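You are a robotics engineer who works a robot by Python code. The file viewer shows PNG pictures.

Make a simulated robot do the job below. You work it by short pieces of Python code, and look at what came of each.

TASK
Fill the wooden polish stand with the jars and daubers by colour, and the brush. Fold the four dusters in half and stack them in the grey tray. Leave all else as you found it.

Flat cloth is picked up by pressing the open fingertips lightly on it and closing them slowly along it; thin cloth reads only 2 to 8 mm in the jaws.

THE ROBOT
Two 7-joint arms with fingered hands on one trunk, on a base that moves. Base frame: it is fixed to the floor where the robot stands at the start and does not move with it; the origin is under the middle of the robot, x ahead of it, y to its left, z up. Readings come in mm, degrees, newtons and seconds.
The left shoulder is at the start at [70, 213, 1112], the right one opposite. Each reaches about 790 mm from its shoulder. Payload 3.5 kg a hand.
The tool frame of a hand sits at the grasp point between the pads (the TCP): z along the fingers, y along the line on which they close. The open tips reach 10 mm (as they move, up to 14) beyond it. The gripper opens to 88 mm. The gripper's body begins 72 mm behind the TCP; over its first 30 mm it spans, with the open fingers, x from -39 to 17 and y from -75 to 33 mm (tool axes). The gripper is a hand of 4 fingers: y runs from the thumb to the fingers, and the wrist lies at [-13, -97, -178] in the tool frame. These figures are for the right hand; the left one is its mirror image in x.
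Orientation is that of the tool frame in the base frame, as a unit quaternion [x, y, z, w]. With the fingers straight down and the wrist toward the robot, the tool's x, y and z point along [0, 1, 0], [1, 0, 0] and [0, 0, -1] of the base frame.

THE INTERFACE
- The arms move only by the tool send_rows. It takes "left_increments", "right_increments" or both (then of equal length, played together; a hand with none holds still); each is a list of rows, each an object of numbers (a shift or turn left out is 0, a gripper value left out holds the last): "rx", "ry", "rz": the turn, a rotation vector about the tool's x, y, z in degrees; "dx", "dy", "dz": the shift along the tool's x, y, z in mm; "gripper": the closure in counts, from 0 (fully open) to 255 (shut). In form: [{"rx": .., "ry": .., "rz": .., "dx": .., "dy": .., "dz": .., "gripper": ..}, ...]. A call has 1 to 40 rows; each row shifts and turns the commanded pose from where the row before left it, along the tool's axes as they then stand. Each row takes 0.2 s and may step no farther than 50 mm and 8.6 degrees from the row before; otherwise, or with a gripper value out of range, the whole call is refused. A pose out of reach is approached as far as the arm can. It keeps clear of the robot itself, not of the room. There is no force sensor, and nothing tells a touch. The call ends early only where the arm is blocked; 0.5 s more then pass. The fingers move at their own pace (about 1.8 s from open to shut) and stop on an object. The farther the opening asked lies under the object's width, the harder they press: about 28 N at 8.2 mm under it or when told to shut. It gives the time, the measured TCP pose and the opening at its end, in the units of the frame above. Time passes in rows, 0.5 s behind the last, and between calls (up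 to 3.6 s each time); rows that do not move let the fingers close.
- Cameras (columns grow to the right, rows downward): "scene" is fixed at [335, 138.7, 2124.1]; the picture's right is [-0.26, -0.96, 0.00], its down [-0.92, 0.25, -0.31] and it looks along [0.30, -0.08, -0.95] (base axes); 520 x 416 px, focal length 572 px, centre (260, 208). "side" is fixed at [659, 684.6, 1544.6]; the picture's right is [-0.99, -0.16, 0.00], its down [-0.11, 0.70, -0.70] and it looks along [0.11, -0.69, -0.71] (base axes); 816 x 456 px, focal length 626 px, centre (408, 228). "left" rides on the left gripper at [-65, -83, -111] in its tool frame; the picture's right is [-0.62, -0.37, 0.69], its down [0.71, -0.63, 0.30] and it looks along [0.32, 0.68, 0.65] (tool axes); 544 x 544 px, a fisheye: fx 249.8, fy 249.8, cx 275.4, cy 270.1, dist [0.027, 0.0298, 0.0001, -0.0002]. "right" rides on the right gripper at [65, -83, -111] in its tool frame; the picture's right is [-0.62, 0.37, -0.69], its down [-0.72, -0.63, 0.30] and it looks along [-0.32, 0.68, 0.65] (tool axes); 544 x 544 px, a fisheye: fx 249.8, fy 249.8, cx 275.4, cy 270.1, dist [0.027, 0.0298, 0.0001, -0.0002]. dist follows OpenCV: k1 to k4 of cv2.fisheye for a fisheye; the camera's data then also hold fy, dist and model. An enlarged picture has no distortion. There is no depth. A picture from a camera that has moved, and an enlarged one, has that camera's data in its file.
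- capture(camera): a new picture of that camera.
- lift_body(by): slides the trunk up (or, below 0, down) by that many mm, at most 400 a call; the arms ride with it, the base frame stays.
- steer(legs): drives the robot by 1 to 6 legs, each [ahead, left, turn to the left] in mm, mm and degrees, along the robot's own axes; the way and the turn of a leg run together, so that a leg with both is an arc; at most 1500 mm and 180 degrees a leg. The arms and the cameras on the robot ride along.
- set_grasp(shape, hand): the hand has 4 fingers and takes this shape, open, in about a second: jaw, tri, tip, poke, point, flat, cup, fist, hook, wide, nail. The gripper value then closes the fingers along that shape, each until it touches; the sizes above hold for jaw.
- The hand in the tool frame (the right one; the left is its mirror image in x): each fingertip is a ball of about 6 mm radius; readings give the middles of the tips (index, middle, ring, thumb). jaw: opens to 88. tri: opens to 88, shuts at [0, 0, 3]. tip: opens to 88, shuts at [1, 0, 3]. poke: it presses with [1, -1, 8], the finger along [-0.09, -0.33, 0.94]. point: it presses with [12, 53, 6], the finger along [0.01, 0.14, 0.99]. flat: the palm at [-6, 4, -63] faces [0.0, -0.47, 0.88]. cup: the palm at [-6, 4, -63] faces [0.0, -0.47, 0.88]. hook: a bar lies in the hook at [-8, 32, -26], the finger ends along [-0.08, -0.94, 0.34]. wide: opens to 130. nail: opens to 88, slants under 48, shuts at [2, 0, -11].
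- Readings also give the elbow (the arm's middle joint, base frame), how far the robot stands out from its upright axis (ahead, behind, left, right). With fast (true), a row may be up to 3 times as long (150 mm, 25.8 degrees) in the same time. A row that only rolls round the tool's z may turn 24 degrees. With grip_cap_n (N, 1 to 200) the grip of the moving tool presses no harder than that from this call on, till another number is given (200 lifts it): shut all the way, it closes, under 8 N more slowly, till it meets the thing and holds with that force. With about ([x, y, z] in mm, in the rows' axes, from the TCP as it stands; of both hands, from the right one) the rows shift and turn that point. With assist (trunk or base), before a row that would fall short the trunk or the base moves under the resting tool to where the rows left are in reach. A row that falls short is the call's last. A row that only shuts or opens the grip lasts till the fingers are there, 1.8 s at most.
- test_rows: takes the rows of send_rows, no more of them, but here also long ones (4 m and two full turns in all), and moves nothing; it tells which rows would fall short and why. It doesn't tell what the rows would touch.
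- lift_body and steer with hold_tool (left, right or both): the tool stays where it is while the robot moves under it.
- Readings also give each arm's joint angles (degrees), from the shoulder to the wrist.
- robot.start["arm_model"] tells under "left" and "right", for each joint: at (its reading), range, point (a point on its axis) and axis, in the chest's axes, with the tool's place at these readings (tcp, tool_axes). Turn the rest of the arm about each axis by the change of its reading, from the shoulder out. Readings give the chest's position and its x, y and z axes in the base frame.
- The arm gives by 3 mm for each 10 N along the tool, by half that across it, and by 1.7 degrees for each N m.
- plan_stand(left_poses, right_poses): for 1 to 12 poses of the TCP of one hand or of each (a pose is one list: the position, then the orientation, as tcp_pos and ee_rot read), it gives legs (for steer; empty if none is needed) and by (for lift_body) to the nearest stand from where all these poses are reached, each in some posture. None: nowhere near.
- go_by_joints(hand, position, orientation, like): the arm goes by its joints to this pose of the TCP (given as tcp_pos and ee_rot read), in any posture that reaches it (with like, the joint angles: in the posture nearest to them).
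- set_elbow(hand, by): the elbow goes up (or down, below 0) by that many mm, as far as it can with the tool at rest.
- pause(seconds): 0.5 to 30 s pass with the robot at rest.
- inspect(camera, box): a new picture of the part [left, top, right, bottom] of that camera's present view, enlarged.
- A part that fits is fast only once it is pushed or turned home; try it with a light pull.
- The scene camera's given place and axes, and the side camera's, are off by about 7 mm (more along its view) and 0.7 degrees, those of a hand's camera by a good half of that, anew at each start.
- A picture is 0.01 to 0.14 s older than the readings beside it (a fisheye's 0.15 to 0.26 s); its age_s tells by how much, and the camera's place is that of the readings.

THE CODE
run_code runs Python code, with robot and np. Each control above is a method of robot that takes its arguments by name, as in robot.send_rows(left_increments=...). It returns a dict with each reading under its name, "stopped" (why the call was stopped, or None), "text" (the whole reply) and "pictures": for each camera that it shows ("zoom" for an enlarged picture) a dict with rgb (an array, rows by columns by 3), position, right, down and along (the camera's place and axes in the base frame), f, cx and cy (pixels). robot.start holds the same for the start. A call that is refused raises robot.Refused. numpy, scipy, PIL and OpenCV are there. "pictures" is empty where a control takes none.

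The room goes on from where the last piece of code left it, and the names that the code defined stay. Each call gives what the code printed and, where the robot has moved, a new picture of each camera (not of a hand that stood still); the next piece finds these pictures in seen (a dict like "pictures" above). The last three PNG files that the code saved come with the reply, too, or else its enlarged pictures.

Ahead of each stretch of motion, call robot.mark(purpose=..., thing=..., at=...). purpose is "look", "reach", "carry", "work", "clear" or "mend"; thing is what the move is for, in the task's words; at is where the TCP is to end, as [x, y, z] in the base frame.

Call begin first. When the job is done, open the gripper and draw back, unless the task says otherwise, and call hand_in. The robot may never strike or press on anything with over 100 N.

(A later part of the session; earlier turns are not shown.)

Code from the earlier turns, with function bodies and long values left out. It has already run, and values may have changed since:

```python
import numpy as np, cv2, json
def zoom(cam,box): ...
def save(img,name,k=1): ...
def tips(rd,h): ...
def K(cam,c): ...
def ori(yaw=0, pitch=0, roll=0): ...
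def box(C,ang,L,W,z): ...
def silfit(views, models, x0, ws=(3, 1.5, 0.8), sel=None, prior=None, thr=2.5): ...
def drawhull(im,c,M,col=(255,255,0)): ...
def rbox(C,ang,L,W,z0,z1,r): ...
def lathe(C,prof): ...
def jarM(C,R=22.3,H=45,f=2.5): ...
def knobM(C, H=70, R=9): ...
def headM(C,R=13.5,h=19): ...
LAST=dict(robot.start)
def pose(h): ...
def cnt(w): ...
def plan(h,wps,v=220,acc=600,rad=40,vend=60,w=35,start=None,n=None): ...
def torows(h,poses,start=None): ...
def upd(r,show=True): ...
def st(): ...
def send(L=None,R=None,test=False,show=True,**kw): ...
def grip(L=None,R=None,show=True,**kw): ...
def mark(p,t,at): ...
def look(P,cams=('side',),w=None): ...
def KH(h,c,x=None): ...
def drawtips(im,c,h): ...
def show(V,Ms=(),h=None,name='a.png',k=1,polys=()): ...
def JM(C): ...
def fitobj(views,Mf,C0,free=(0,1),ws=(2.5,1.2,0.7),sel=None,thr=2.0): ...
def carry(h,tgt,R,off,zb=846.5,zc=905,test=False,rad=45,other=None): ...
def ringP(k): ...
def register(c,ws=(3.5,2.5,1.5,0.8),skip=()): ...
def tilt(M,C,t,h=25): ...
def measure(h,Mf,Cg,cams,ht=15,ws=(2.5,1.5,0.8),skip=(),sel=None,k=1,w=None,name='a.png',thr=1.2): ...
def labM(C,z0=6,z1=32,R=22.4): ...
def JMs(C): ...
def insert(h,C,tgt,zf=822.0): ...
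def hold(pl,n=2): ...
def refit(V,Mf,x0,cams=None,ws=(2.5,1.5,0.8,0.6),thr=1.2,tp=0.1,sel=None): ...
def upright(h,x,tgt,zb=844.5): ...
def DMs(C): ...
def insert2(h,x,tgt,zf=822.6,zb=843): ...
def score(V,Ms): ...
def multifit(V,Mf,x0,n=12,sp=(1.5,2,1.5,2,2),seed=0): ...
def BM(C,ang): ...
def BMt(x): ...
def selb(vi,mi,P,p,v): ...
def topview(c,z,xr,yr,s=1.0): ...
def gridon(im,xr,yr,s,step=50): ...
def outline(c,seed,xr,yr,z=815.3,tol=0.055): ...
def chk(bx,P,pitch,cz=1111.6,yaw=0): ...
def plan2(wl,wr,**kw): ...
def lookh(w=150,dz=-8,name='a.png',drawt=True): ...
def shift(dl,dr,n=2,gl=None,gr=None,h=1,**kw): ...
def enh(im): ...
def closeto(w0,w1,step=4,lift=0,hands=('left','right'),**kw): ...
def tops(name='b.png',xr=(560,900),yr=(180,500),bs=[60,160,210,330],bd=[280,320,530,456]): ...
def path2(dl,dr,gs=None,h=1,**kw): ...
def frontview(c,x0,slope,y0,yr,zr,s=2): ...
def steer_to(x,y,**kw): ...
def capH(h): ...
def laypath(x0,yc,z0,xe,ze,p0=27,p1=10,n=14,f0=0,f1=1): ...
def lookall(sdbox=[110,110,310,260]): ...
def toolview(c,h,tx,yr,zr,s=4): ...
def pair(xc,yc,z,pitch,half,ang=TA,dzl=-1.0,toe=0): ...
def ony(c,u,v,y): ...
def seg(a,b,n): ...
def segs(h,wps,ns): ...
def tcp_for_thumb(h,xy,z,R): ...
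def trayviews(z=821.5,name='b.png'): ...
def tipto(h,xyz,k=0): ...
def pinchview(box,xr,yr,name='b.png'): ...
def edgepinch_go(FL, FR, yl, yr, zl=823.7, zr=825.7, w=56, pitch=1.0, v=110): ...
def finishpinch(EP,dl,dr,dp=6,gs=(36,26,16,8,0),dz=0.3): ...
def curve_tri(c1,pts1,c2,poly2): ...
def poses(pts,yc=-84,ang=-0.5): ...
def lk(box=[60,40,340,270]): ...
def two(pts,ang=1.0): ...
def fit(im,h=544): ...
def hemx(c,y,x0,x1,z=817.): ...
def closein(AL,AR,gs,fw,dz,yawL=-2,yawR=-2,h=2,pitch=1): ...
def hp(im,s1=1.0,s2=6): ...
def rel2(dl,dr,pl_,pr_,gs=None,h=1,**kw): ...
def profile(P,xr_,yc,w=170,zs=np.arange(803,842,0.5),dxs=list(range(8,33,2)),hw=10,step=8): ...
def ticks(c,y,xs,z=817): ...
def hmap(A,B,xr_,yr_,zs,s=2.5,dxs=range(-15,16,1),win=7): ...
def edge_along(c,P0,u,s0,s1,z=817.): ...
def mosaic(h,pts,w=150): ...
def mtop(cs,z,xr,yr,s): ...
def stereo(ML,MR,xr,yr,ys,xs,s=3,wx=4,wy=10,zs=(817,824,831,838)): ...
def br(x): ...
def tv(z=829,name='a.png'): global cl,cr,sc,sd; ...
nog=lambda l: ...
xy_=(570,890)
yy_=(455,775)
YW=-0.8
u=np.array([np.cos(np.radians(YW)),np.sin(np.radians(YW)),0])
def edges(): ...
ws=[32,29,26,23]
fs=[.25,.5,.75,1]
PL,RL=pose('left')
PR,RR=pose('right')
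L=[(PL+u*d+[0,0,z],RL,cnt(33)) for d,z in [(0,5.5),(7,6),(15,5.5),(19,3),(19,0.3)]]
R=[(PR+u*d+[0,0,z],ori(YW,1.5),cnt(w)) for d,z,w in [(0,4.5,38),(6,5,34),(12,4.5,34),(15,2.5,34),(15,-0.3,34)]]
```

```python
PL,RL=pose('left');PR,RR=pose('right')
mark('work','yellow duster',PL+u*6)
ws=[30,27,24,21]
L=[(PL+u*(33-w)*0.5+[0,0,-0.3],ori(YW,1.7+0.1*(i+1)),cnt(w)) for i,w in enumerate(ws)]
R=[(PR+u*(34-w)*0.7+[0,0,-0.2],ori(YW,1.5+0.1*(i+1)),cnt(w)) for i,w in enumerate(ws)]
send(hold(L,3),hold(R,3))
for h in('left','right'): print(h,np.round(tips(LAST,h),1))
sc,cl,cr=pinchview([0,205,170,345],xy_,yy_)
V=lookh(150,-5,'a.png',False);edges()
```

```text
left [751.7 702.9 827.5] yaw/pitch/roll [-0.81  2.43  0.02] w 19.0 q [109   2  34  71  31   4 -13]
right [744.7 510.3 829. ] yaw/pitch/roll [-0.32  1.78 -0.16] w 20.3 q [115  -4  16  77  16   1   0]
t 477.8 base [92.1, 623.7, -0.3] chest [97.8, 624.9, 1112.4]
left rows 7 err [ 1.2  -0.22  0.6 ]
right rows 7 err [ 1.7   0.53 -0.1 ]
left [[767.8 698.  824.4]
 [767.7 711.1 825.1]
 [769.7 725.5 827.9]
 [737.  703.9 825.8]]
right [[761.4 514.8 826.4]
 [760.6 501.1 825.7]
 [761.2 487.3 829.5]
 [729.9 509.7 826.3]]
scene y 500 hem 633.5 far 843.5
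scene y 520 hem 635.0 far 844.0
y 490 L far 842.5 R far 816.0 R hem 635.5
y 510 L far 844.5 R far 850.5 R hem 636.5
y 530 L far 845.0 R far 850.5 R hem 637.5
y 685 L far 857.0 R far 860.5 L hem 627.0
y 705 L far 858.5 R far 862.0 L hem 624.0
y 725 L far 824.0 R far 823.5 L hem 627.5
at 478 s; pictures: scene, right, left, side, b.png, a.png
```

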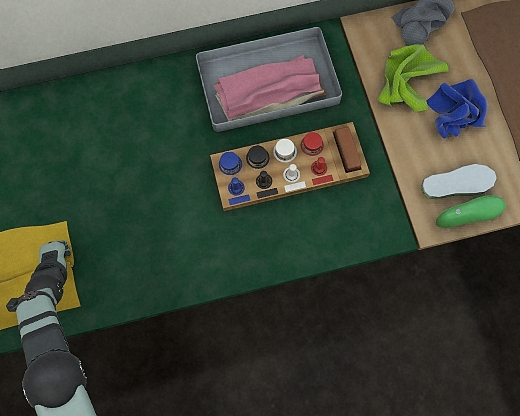

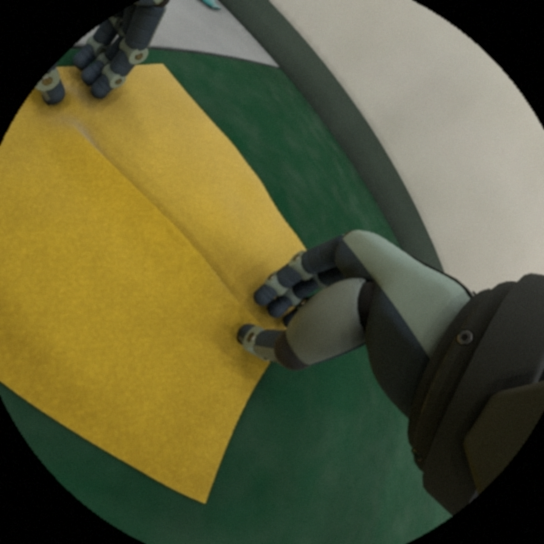

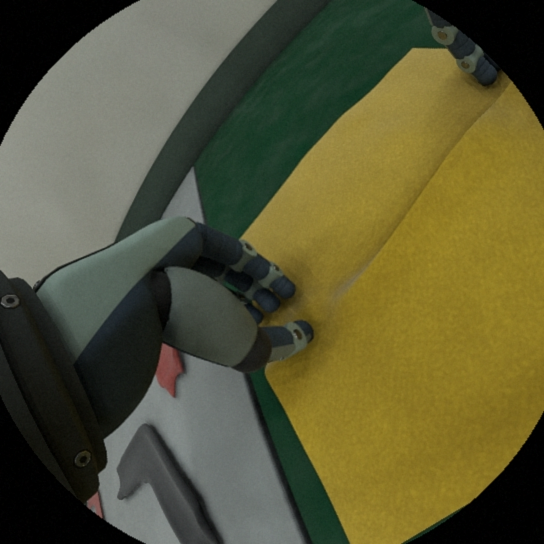

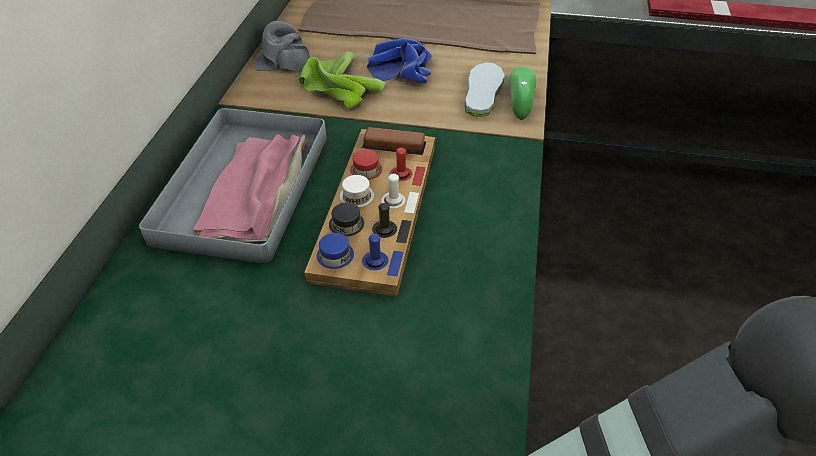

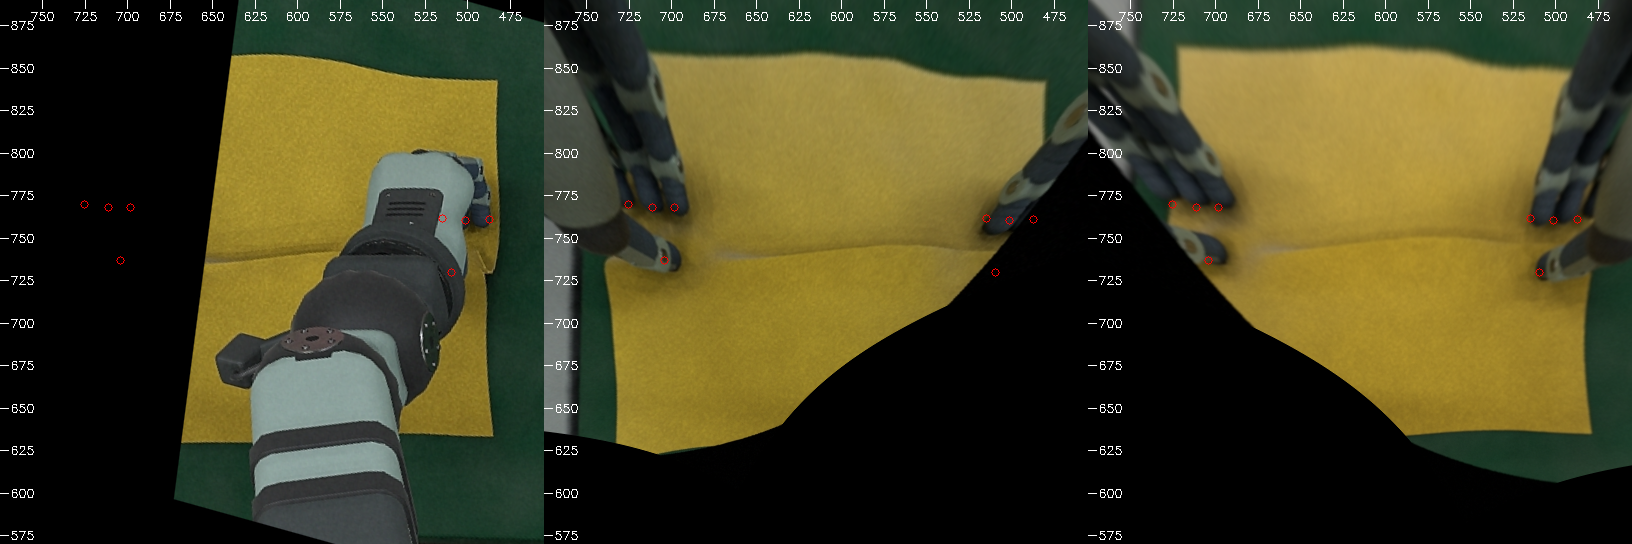

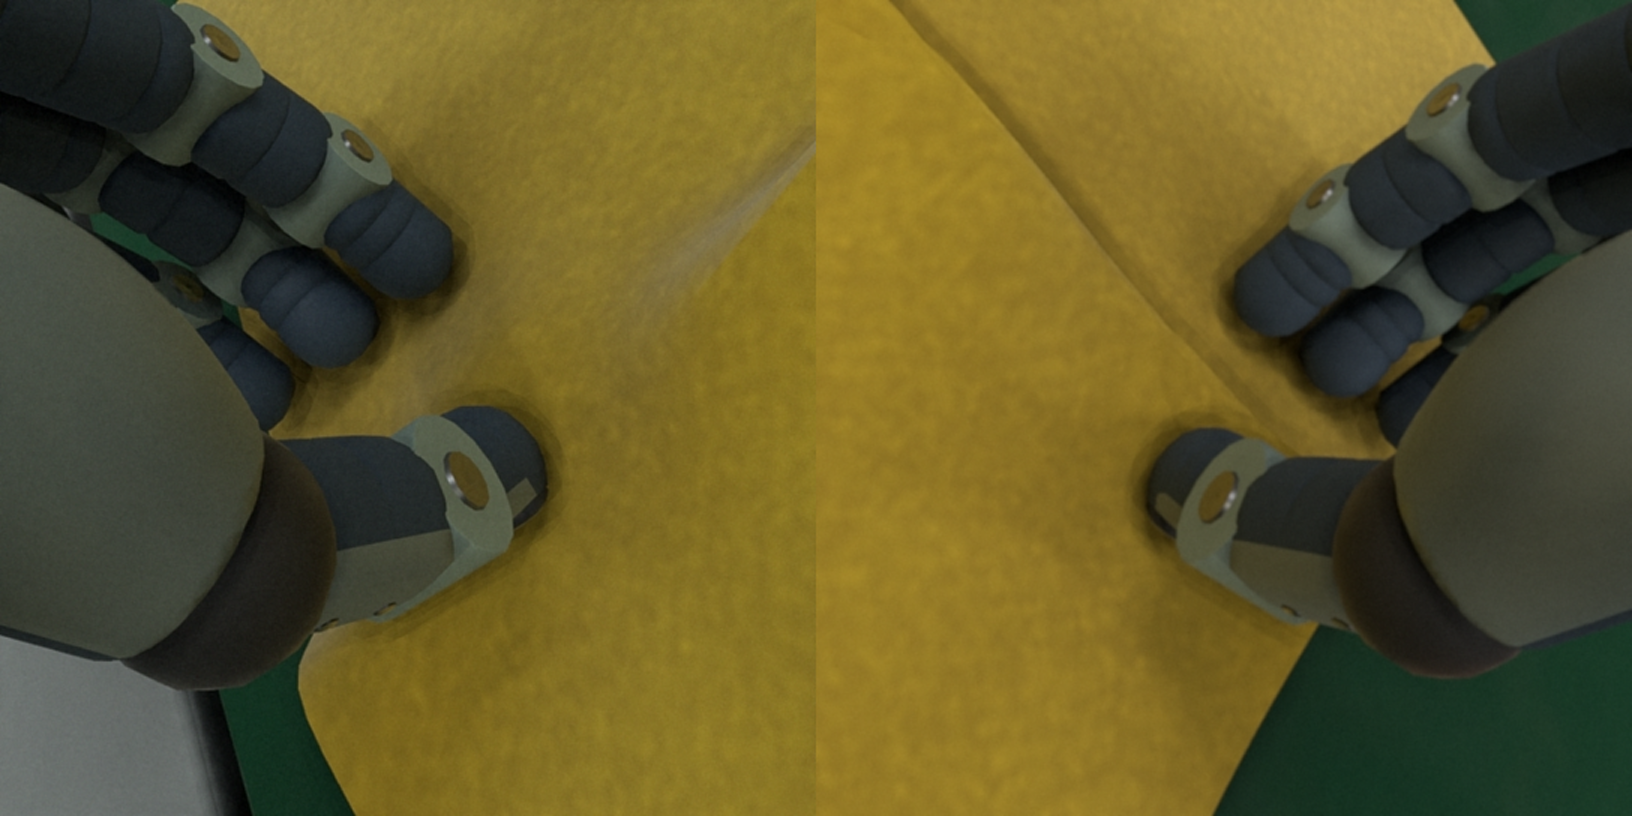

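```python
PL,RL=pose('left')
mark('mend','yellow duster',PL+u*8)
L=[(PL+u*d+[0,0,z],ori(YW,p),cnt(w)) for d,z,w,p in [(0,7,21,2.4),(-1,12,32,2),(-3,12,44,1.7),(-4,8,44,1.5),(-4,3,44,1.5),(-4,0.3,44,1.5),(-4,0.3,44,1.5)]]
L+=[(PL+u*(-4+(44-w)*0.5)+[0,0,0.2],ori(YW,1.5+0.05*(i+1)),cnt(w)) for i,w in enumerate([41,38,35,32,29,26,23])]
send(hold(L,3),None)
for h in('left','right'): print(h,np.round(tips(LAST,h),1))
sc,cl,cr=pinchview([0,205,170,345],xy_,yy_)
V=lookh(150,-5,'a.png',False);edges()
```

```text
left [759.3 703.6 827.1] yaw/pitch/roll [-0.81  1.78  0.17] w 22.9 q [108   1  34  68  31   2 -14]
right [745.5 510.5 829.4] yaw/pitch/roll [-0.41  2.11  0.01] w 21.6 q [115  -4  16  77  16   2   0]
t 482.4 base [92.0, 623.7, -0.3] chest [98.2, 624.9, 1112.4]
left rows 17 err [ 1.1   0.79 -0.6 ]
left [[775.7 698.4 824.4]
 [776.6 713.2 825.1]
 [778.  725.7 827.1]
 [739.8 704.4 824.3]]
right [[762.2 515.  826.9]
 [762.6 501.5 826.9]
 [762.6 487.5 829.2]
 [727.7 510.4 825.7]]
scene y 500 hem 631.5 far 844.5
scene y 520 hem 635.0 far 845.0
y 490 L far 841.5 R far 819.0 R hem 632.5
y 510 L far 843.0 R far 849.5 R hem 636.0
y 530 L far 843.5 R far 850.0 R hem 640.0
y 685 L far 856.0 R far 860.0 L hem 651.5
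y 705 L far 857.5 R far 861.0 L hem 652.0
y 725 L far 808.5 R far 836.0 L hem 651.0
at 483 s; pictures: scene, left, side, b.png, a.png
```

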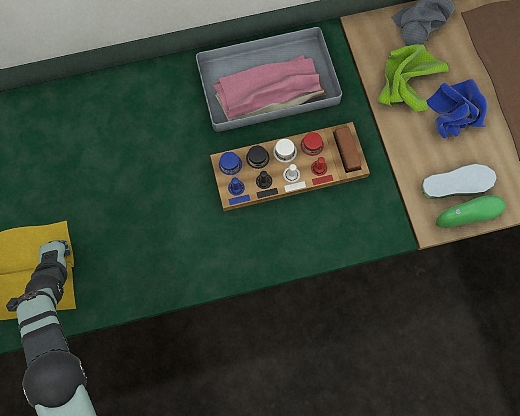

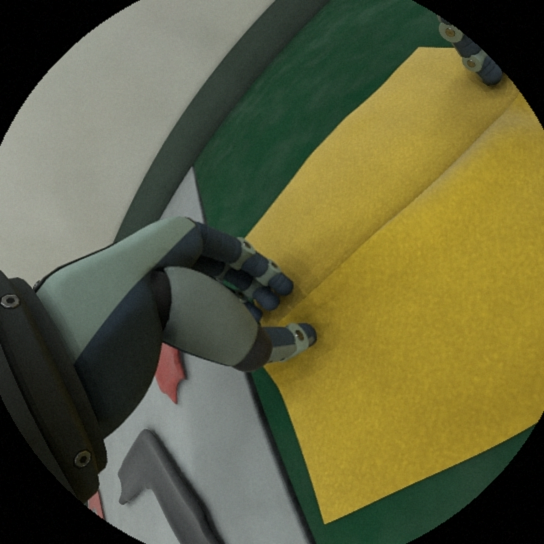

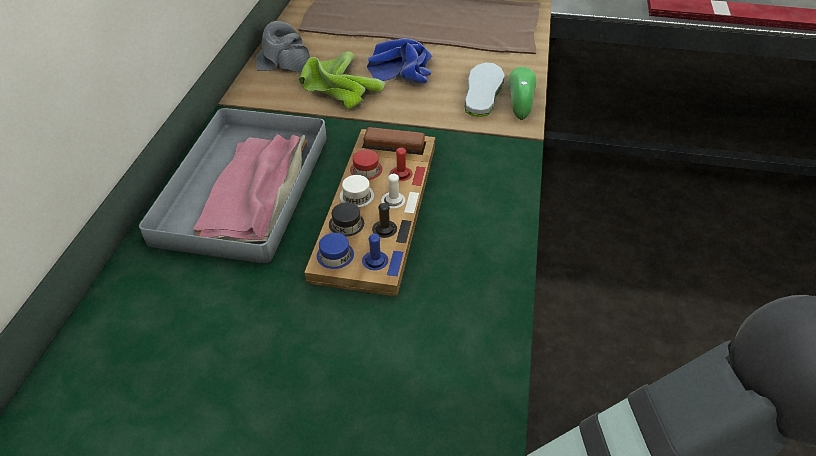

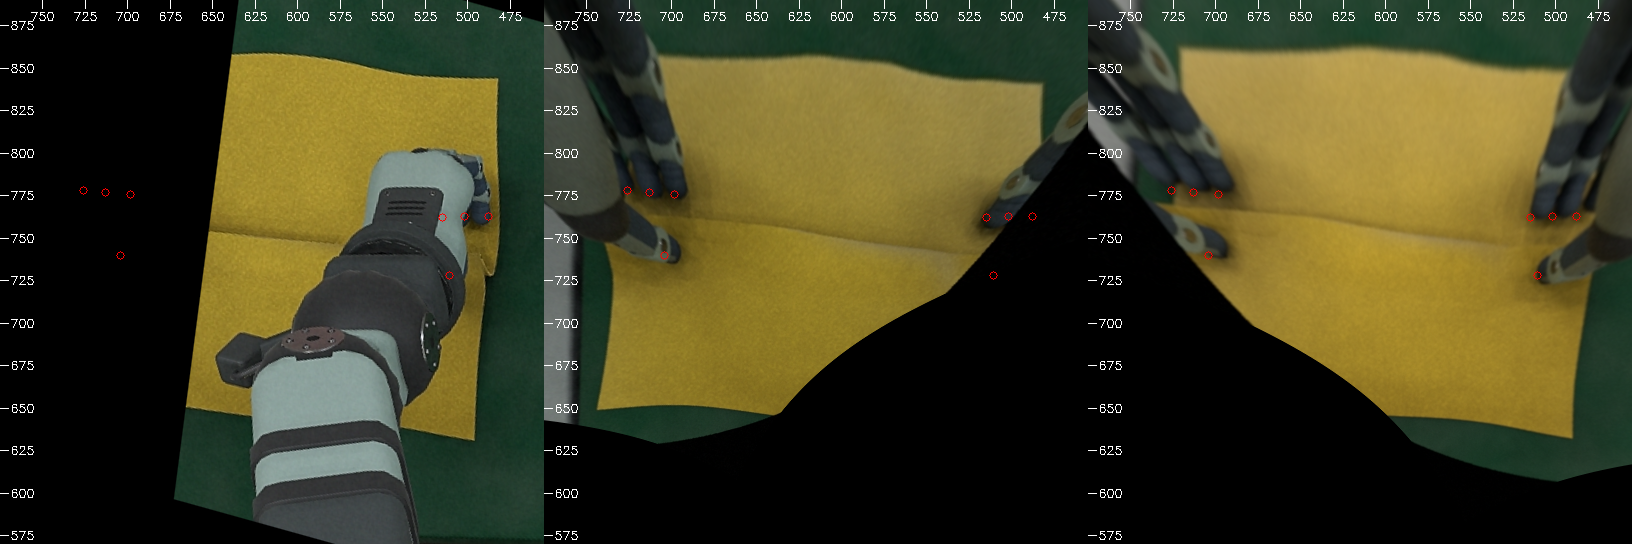

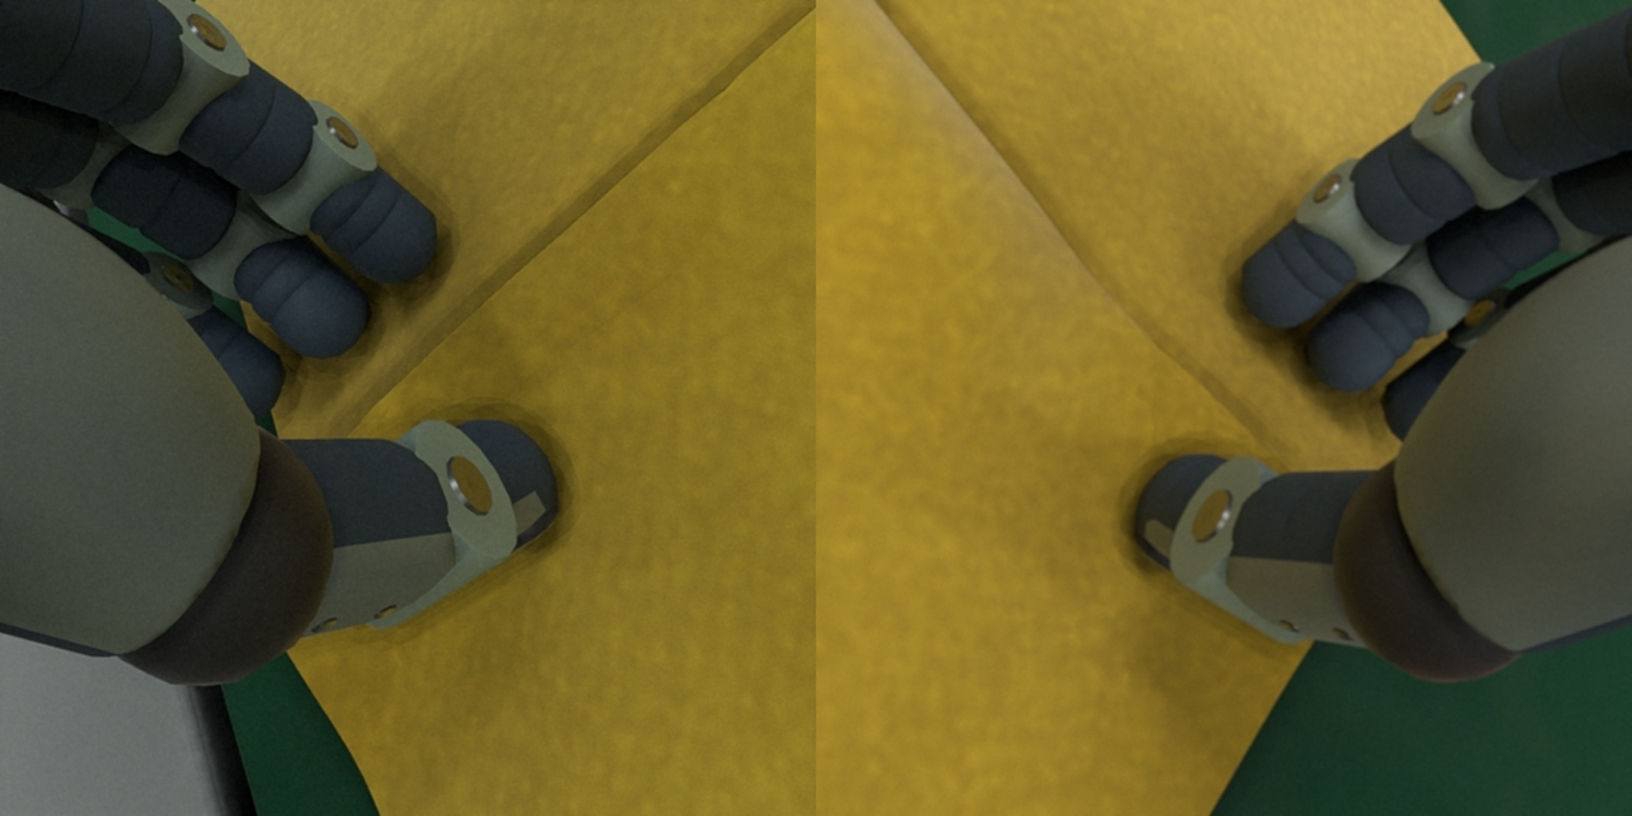

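```python
a=K('scene',zoom('scene',[55,240,95,280]))
b=look(np.array([752,690,822.]),('right',),w={'right':100})['right']
c=look(np.array([745,520,822.]),('left',),w={'left':100})['left']
def enh(x):
    g=x['rgb'].astype(np.float32).mean(2);g=(g-cv2.GaussianBlur(g,(0,0),40))*4+128;return np.clip(g,0,255).astype(np.uint8)
A=cv2.resize(enh(a),(544,544));save(np.hstack([A,enh(b),enh(c)]),'a.png',1)
pts=[(x,y,820) for x in (715,770) for y in (540,590,640,680)]
ML=mosaic('left',pts,130);MR=mosaic('right',pts,130)
out=stereo(ML,MR,(660,840),(480,730),[545,575,610,640,670],np.arange(685,815,2),wx=3,zs=(817,823,829,835,841))
im=np.full((900,1000,3),255,np.uint8)
for k,(y,r) in enumerate(out.items()):
    y0=160+k*175
    for x in range(680,830,10):
        cv2.line(im,((x-670)*5,y0-150),((x-670)*5,y0+10),(220,220,220),1)
        if x%20==0: cv2.putText(im,str(x),((x-670)*5-15,y0+22),0,0.4,(0,0,0),1)
    for z in (810,820,830,840): cv2.line(im,(0,y0-(z-810)*5),(1200,y0-(z-810)*5),(200,200,200),1)
    cv2.putText(im,'y=%d'%y,(850,y0-100),0,0.6,(0,0,0),1)
    for p in r: cv2.circle(im,(int((p[0]-670)*5),int(y0-(p[2]-810)*5)),3,(255,0,0) if p[3]>.45 else (0,0,255),-1)
save(im,'b.png')
```

```text
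at 483 s; pictures: a.png, b.png
```

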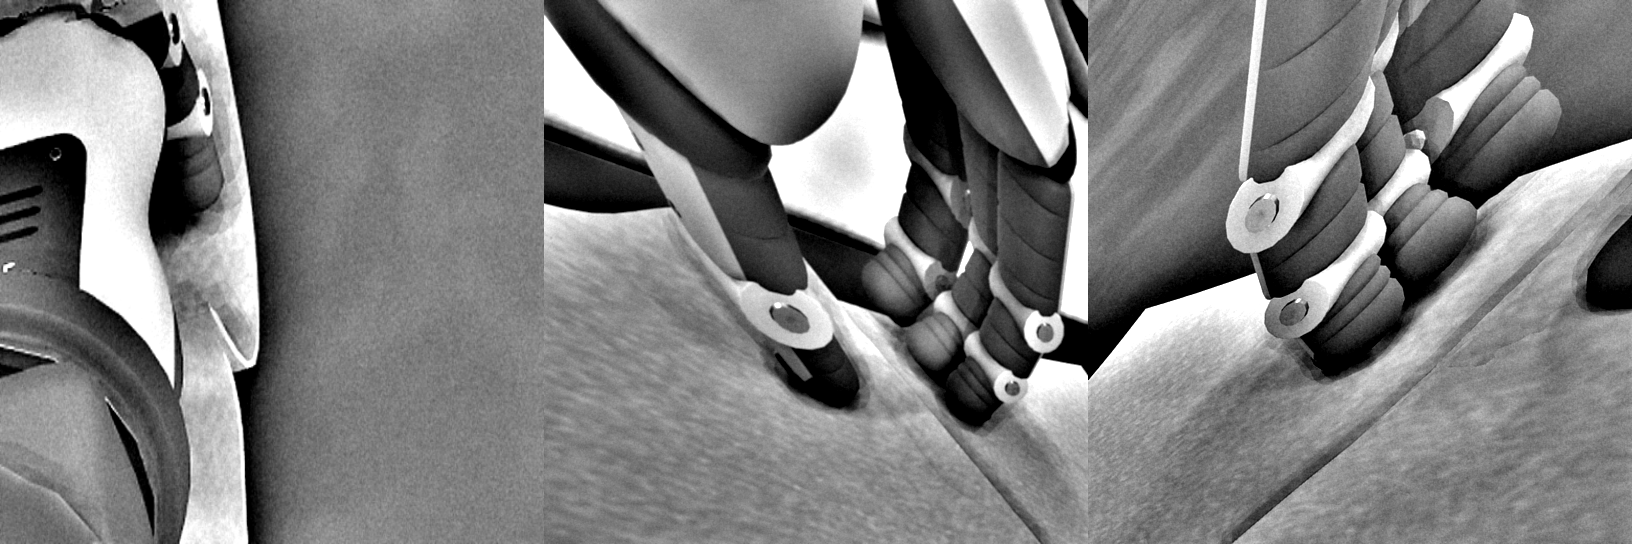

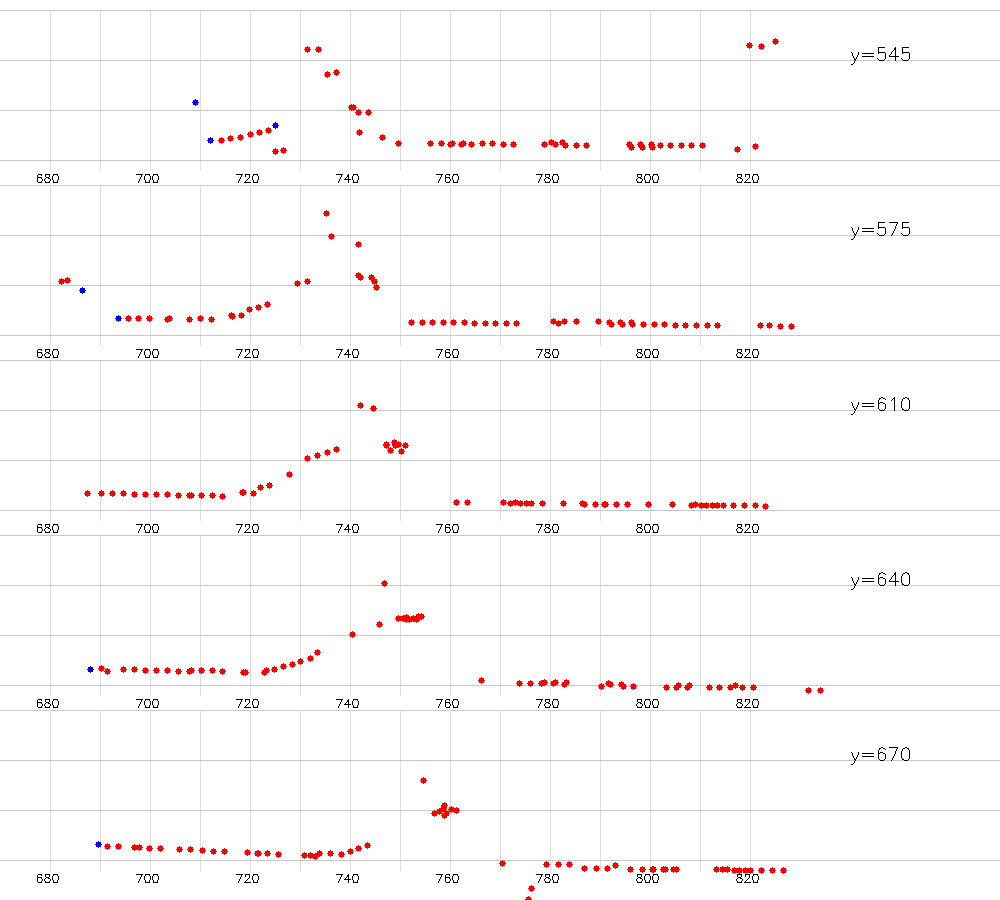

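```python
mark('work','yellow duster',pose('left')[0]-u*5)
wl=[23,20,17,14];wr=[21,18,15,12]
PL,RL=pose('left');PR,RR=pose('right')
L=[(PL-u*(23-w)*0.55+[0,0,-0.8],ori(YW,p),cnt(w)) for w,p in zip(wl,[2.6,3.2,3.8,4.4])]
R=[(PR-u*(21-w)*0.55+[0,0,-0.8],ori(YW,p),cnt(w)) for w,p in zip(wr,[2.6,3.2,3.8,4.4])]
send(hold(L,3),hold(R,3))
for h in('left','right'): print(h,np.round(tips(LAST,h),1))
sc,cl,cr=pinchview([0,205,170,345],xy_,yy_)
def four():
    PL=pose('left')[0];PR=pose('right')[0]
    a=look(PL+[0,-8,0],('right',),w={'right':110})['right'];b=look(PL+[0,0,-3],('left',),w={'left':110})['left']
    c=look(PR+[0,8,0],('left',),w={'left':110})['left'];d=look(PR+[0,0,-3],('right',),w={'right':110})['right']
    def e(x):
        g=x['rgb'].astype(np.float32);m=cv2.GaussianBlur(g,(0,0),25);return np.clip(255*(np.clip(g+(g-m)*1.2,0,255)/255)**0.75,0,255).astype(np.uint8)
    save(np.vstack([np.hstack([e(a),e(b)]),np.hstack([e(c),e(d)])]),'a.png',1.3)
four();edges()
```

```text
left [753.7 704.3 827.3] yaw/pitch/roll [-0.56  4.7  -0.14] w 12.2 q [109   2  34  72  30   8 -12]
right [738.5 510.5 828.2] yaw/pitch/roll [-0.89  4.21  0.03] w 10.4 q [116  -4  16  81  17   6   2]
t 484.4 base [92.1, 623.7, -0.3] chest [97.2, 624.6, 1112.4]
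left rows 7 err [-0.65  0.63  1.  ]
right rows 7 err [-2.05 -0.07 -0.4 ]
left [[768.4 699.2 824.4]
 [768.  713.  824.1]
 [767.1 726.5 827.4]
 [742.7 705.1 824.7]]
right [[747.1 514.9 825.3]
 [748.2 501.  826.1]
 [744.1 488.  827.1]
 [731.4 510.  826.1]]
scene y 500 hem 634.0 far 845.0
scene y 520 hem 637.5 far 846.0
y 490 L far 845.5 R far 850.0 R hem 607.0
y 510 L far 847.5 R far 852.0 R hem 638.5
y 530 L far 848.0 R far 852.5 R hem 642.5
y 685 L far 862.5 R far 864.5 L hem 655.5
y 705 L far 864.5 R far 866.0 L hem 656.5
y 725 L far 841.0 R far 804.0 L hem 655.5
at 484 s; pictures: scene, right, left, side, b.png, a.png
```

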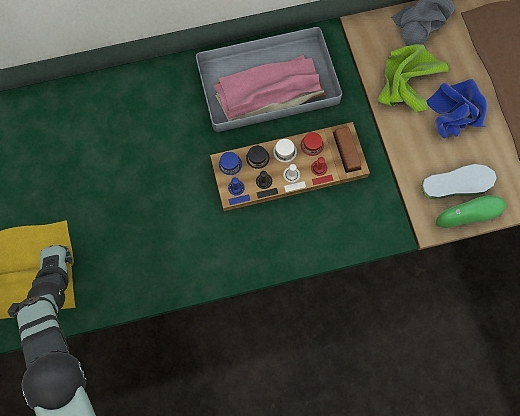

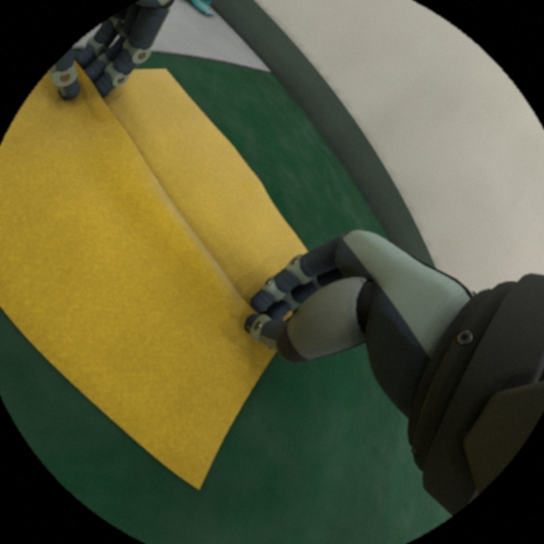

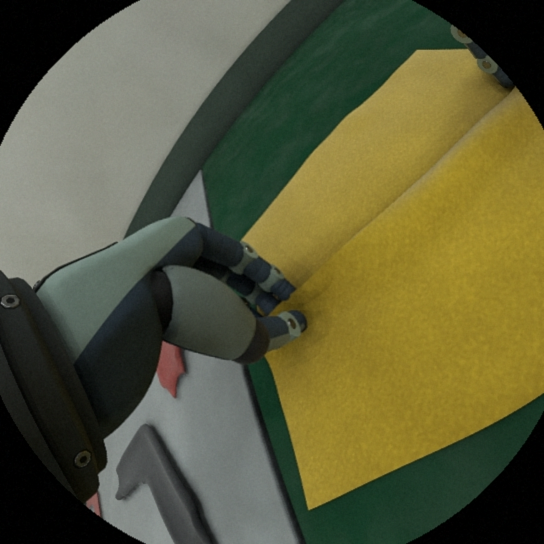

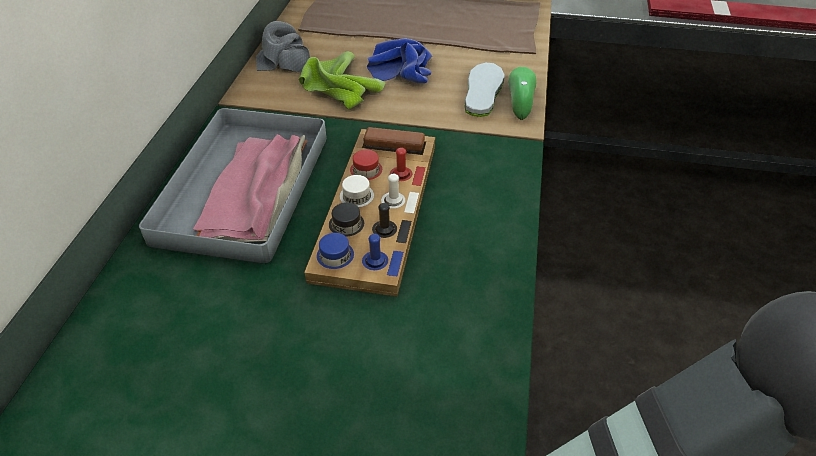

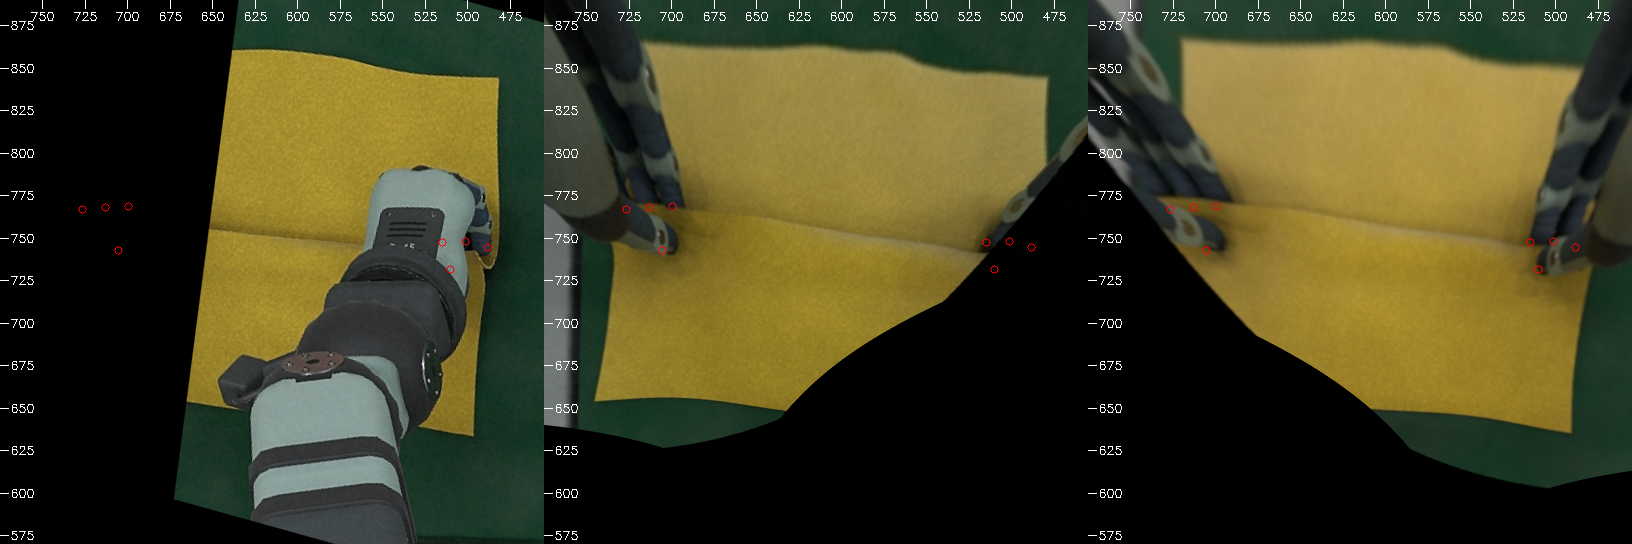

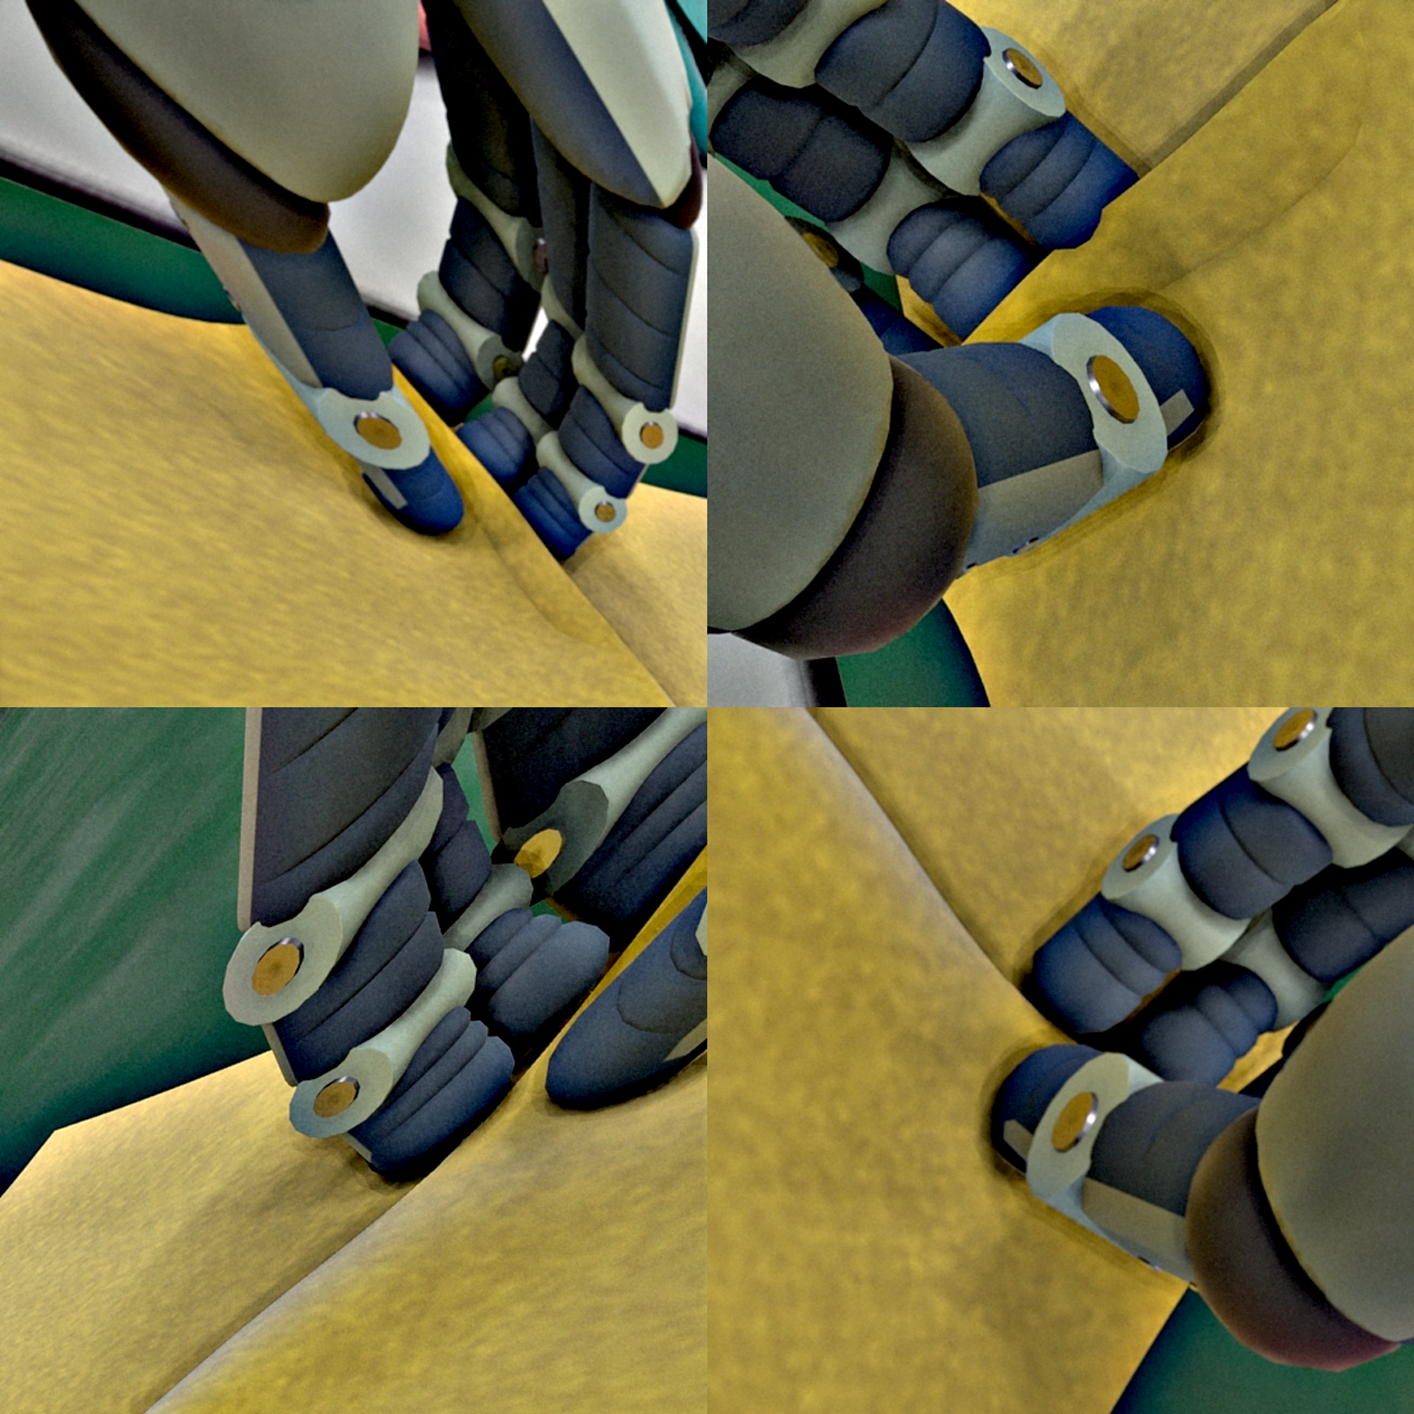

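```python
PL,RL=pose('left');PR,RR=pose('right')
mark('mend','yellow duster',PL+u*20)
# thumb stays: TCP = thumb + w/2 + 6.5
def seq(P,th,w0,p0):
    o=[]
    for w,p,z in [(20,5.2,0.8),(w0,5.2,1.5),(w0,3,0.7),(w0,p0,-0.7),(w0,p0,-0.7)]:
        o.append((P+u*(th+w/2+6.5-P[0])+[0,0,z],ori(YW,p),cnt(w)))
    P1=o[-1][0]
    for w in (w0-3,w0-6,w0-9): o.append((P1+u*(w0-w)*0.5,ori(YW,p0),cnt(w)))
    return o
L=seq(PL,742.7,32,1.0);R=seq(PR,731.4,28,0.7)
send(hold(L,3),hold(R,3))
for h in('left','right'): print(h,np.round(tips(LAST,h),1))
sc,cl,cr=pinchview([0,205,170,345],xy_,yy_)
def edges():
    for y in (505,520): print('scene y',y,'hem',hemx(sc,y,610,690),'far',hemx(sc,y,815,890))
    for y in (510,530): print('y',y,'L far',hemx(cl,y,825,890),'R far',hemx(cr,y,825,890),'R hem',hemx(cr,y,615,690))
    for y in (680,700): print('y',y,'L far',hemx(cl,y,830,890),'R far',hemx(cr,y,830,890),'L hem',hemx(cl,y,640,700))
four();edges()
```

```text
left [768.7 703.7 825.2] yaw/pitch/roll [-0.97  0.81  0.33] w 11.4 q [106   0  33  62  30  -2 -15]
right [758.  509.8 828.3] yaw/pitch/roll [-0.81  1.06 -0.24] w 10.4 q [113  -4  15  71  16  -3   0]
t 487.1 base [92.1, 623.7, -0.3] chest [97.5, 624.9, 1112.5]
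left rows 11 err [-1.   -0.38 -1.4 ]
right rows 11 err [ 1.6  -0.45  0.8 ]
left [[774.5 698.1 822.4]
 [778.3 712.  823.6]
 [774.  726.5 824.3]
 [761.5 702.1 824.7]]
right [[767.3 514.8 825.2]
 [769.  501.  825.9]
 [765.1 486.6 828.1]
 [751.8 510.9 826.8]]
scene y 505 hem 644.0 far 852.0
scene y 520 hem 646.5 far 852.5
y 510 L far 852.0 R far 858.5 R hem 647.5
y 530 L far 852.0 R far 859.0 R hem 651.0
y 680 L far 863.5 R far 868.0 L hem 659.5
y 700 L far 864.5 R far 869.5 L hem 660.0
at 487 s; pictures: scene, right, left, side, b.png, a.png
```

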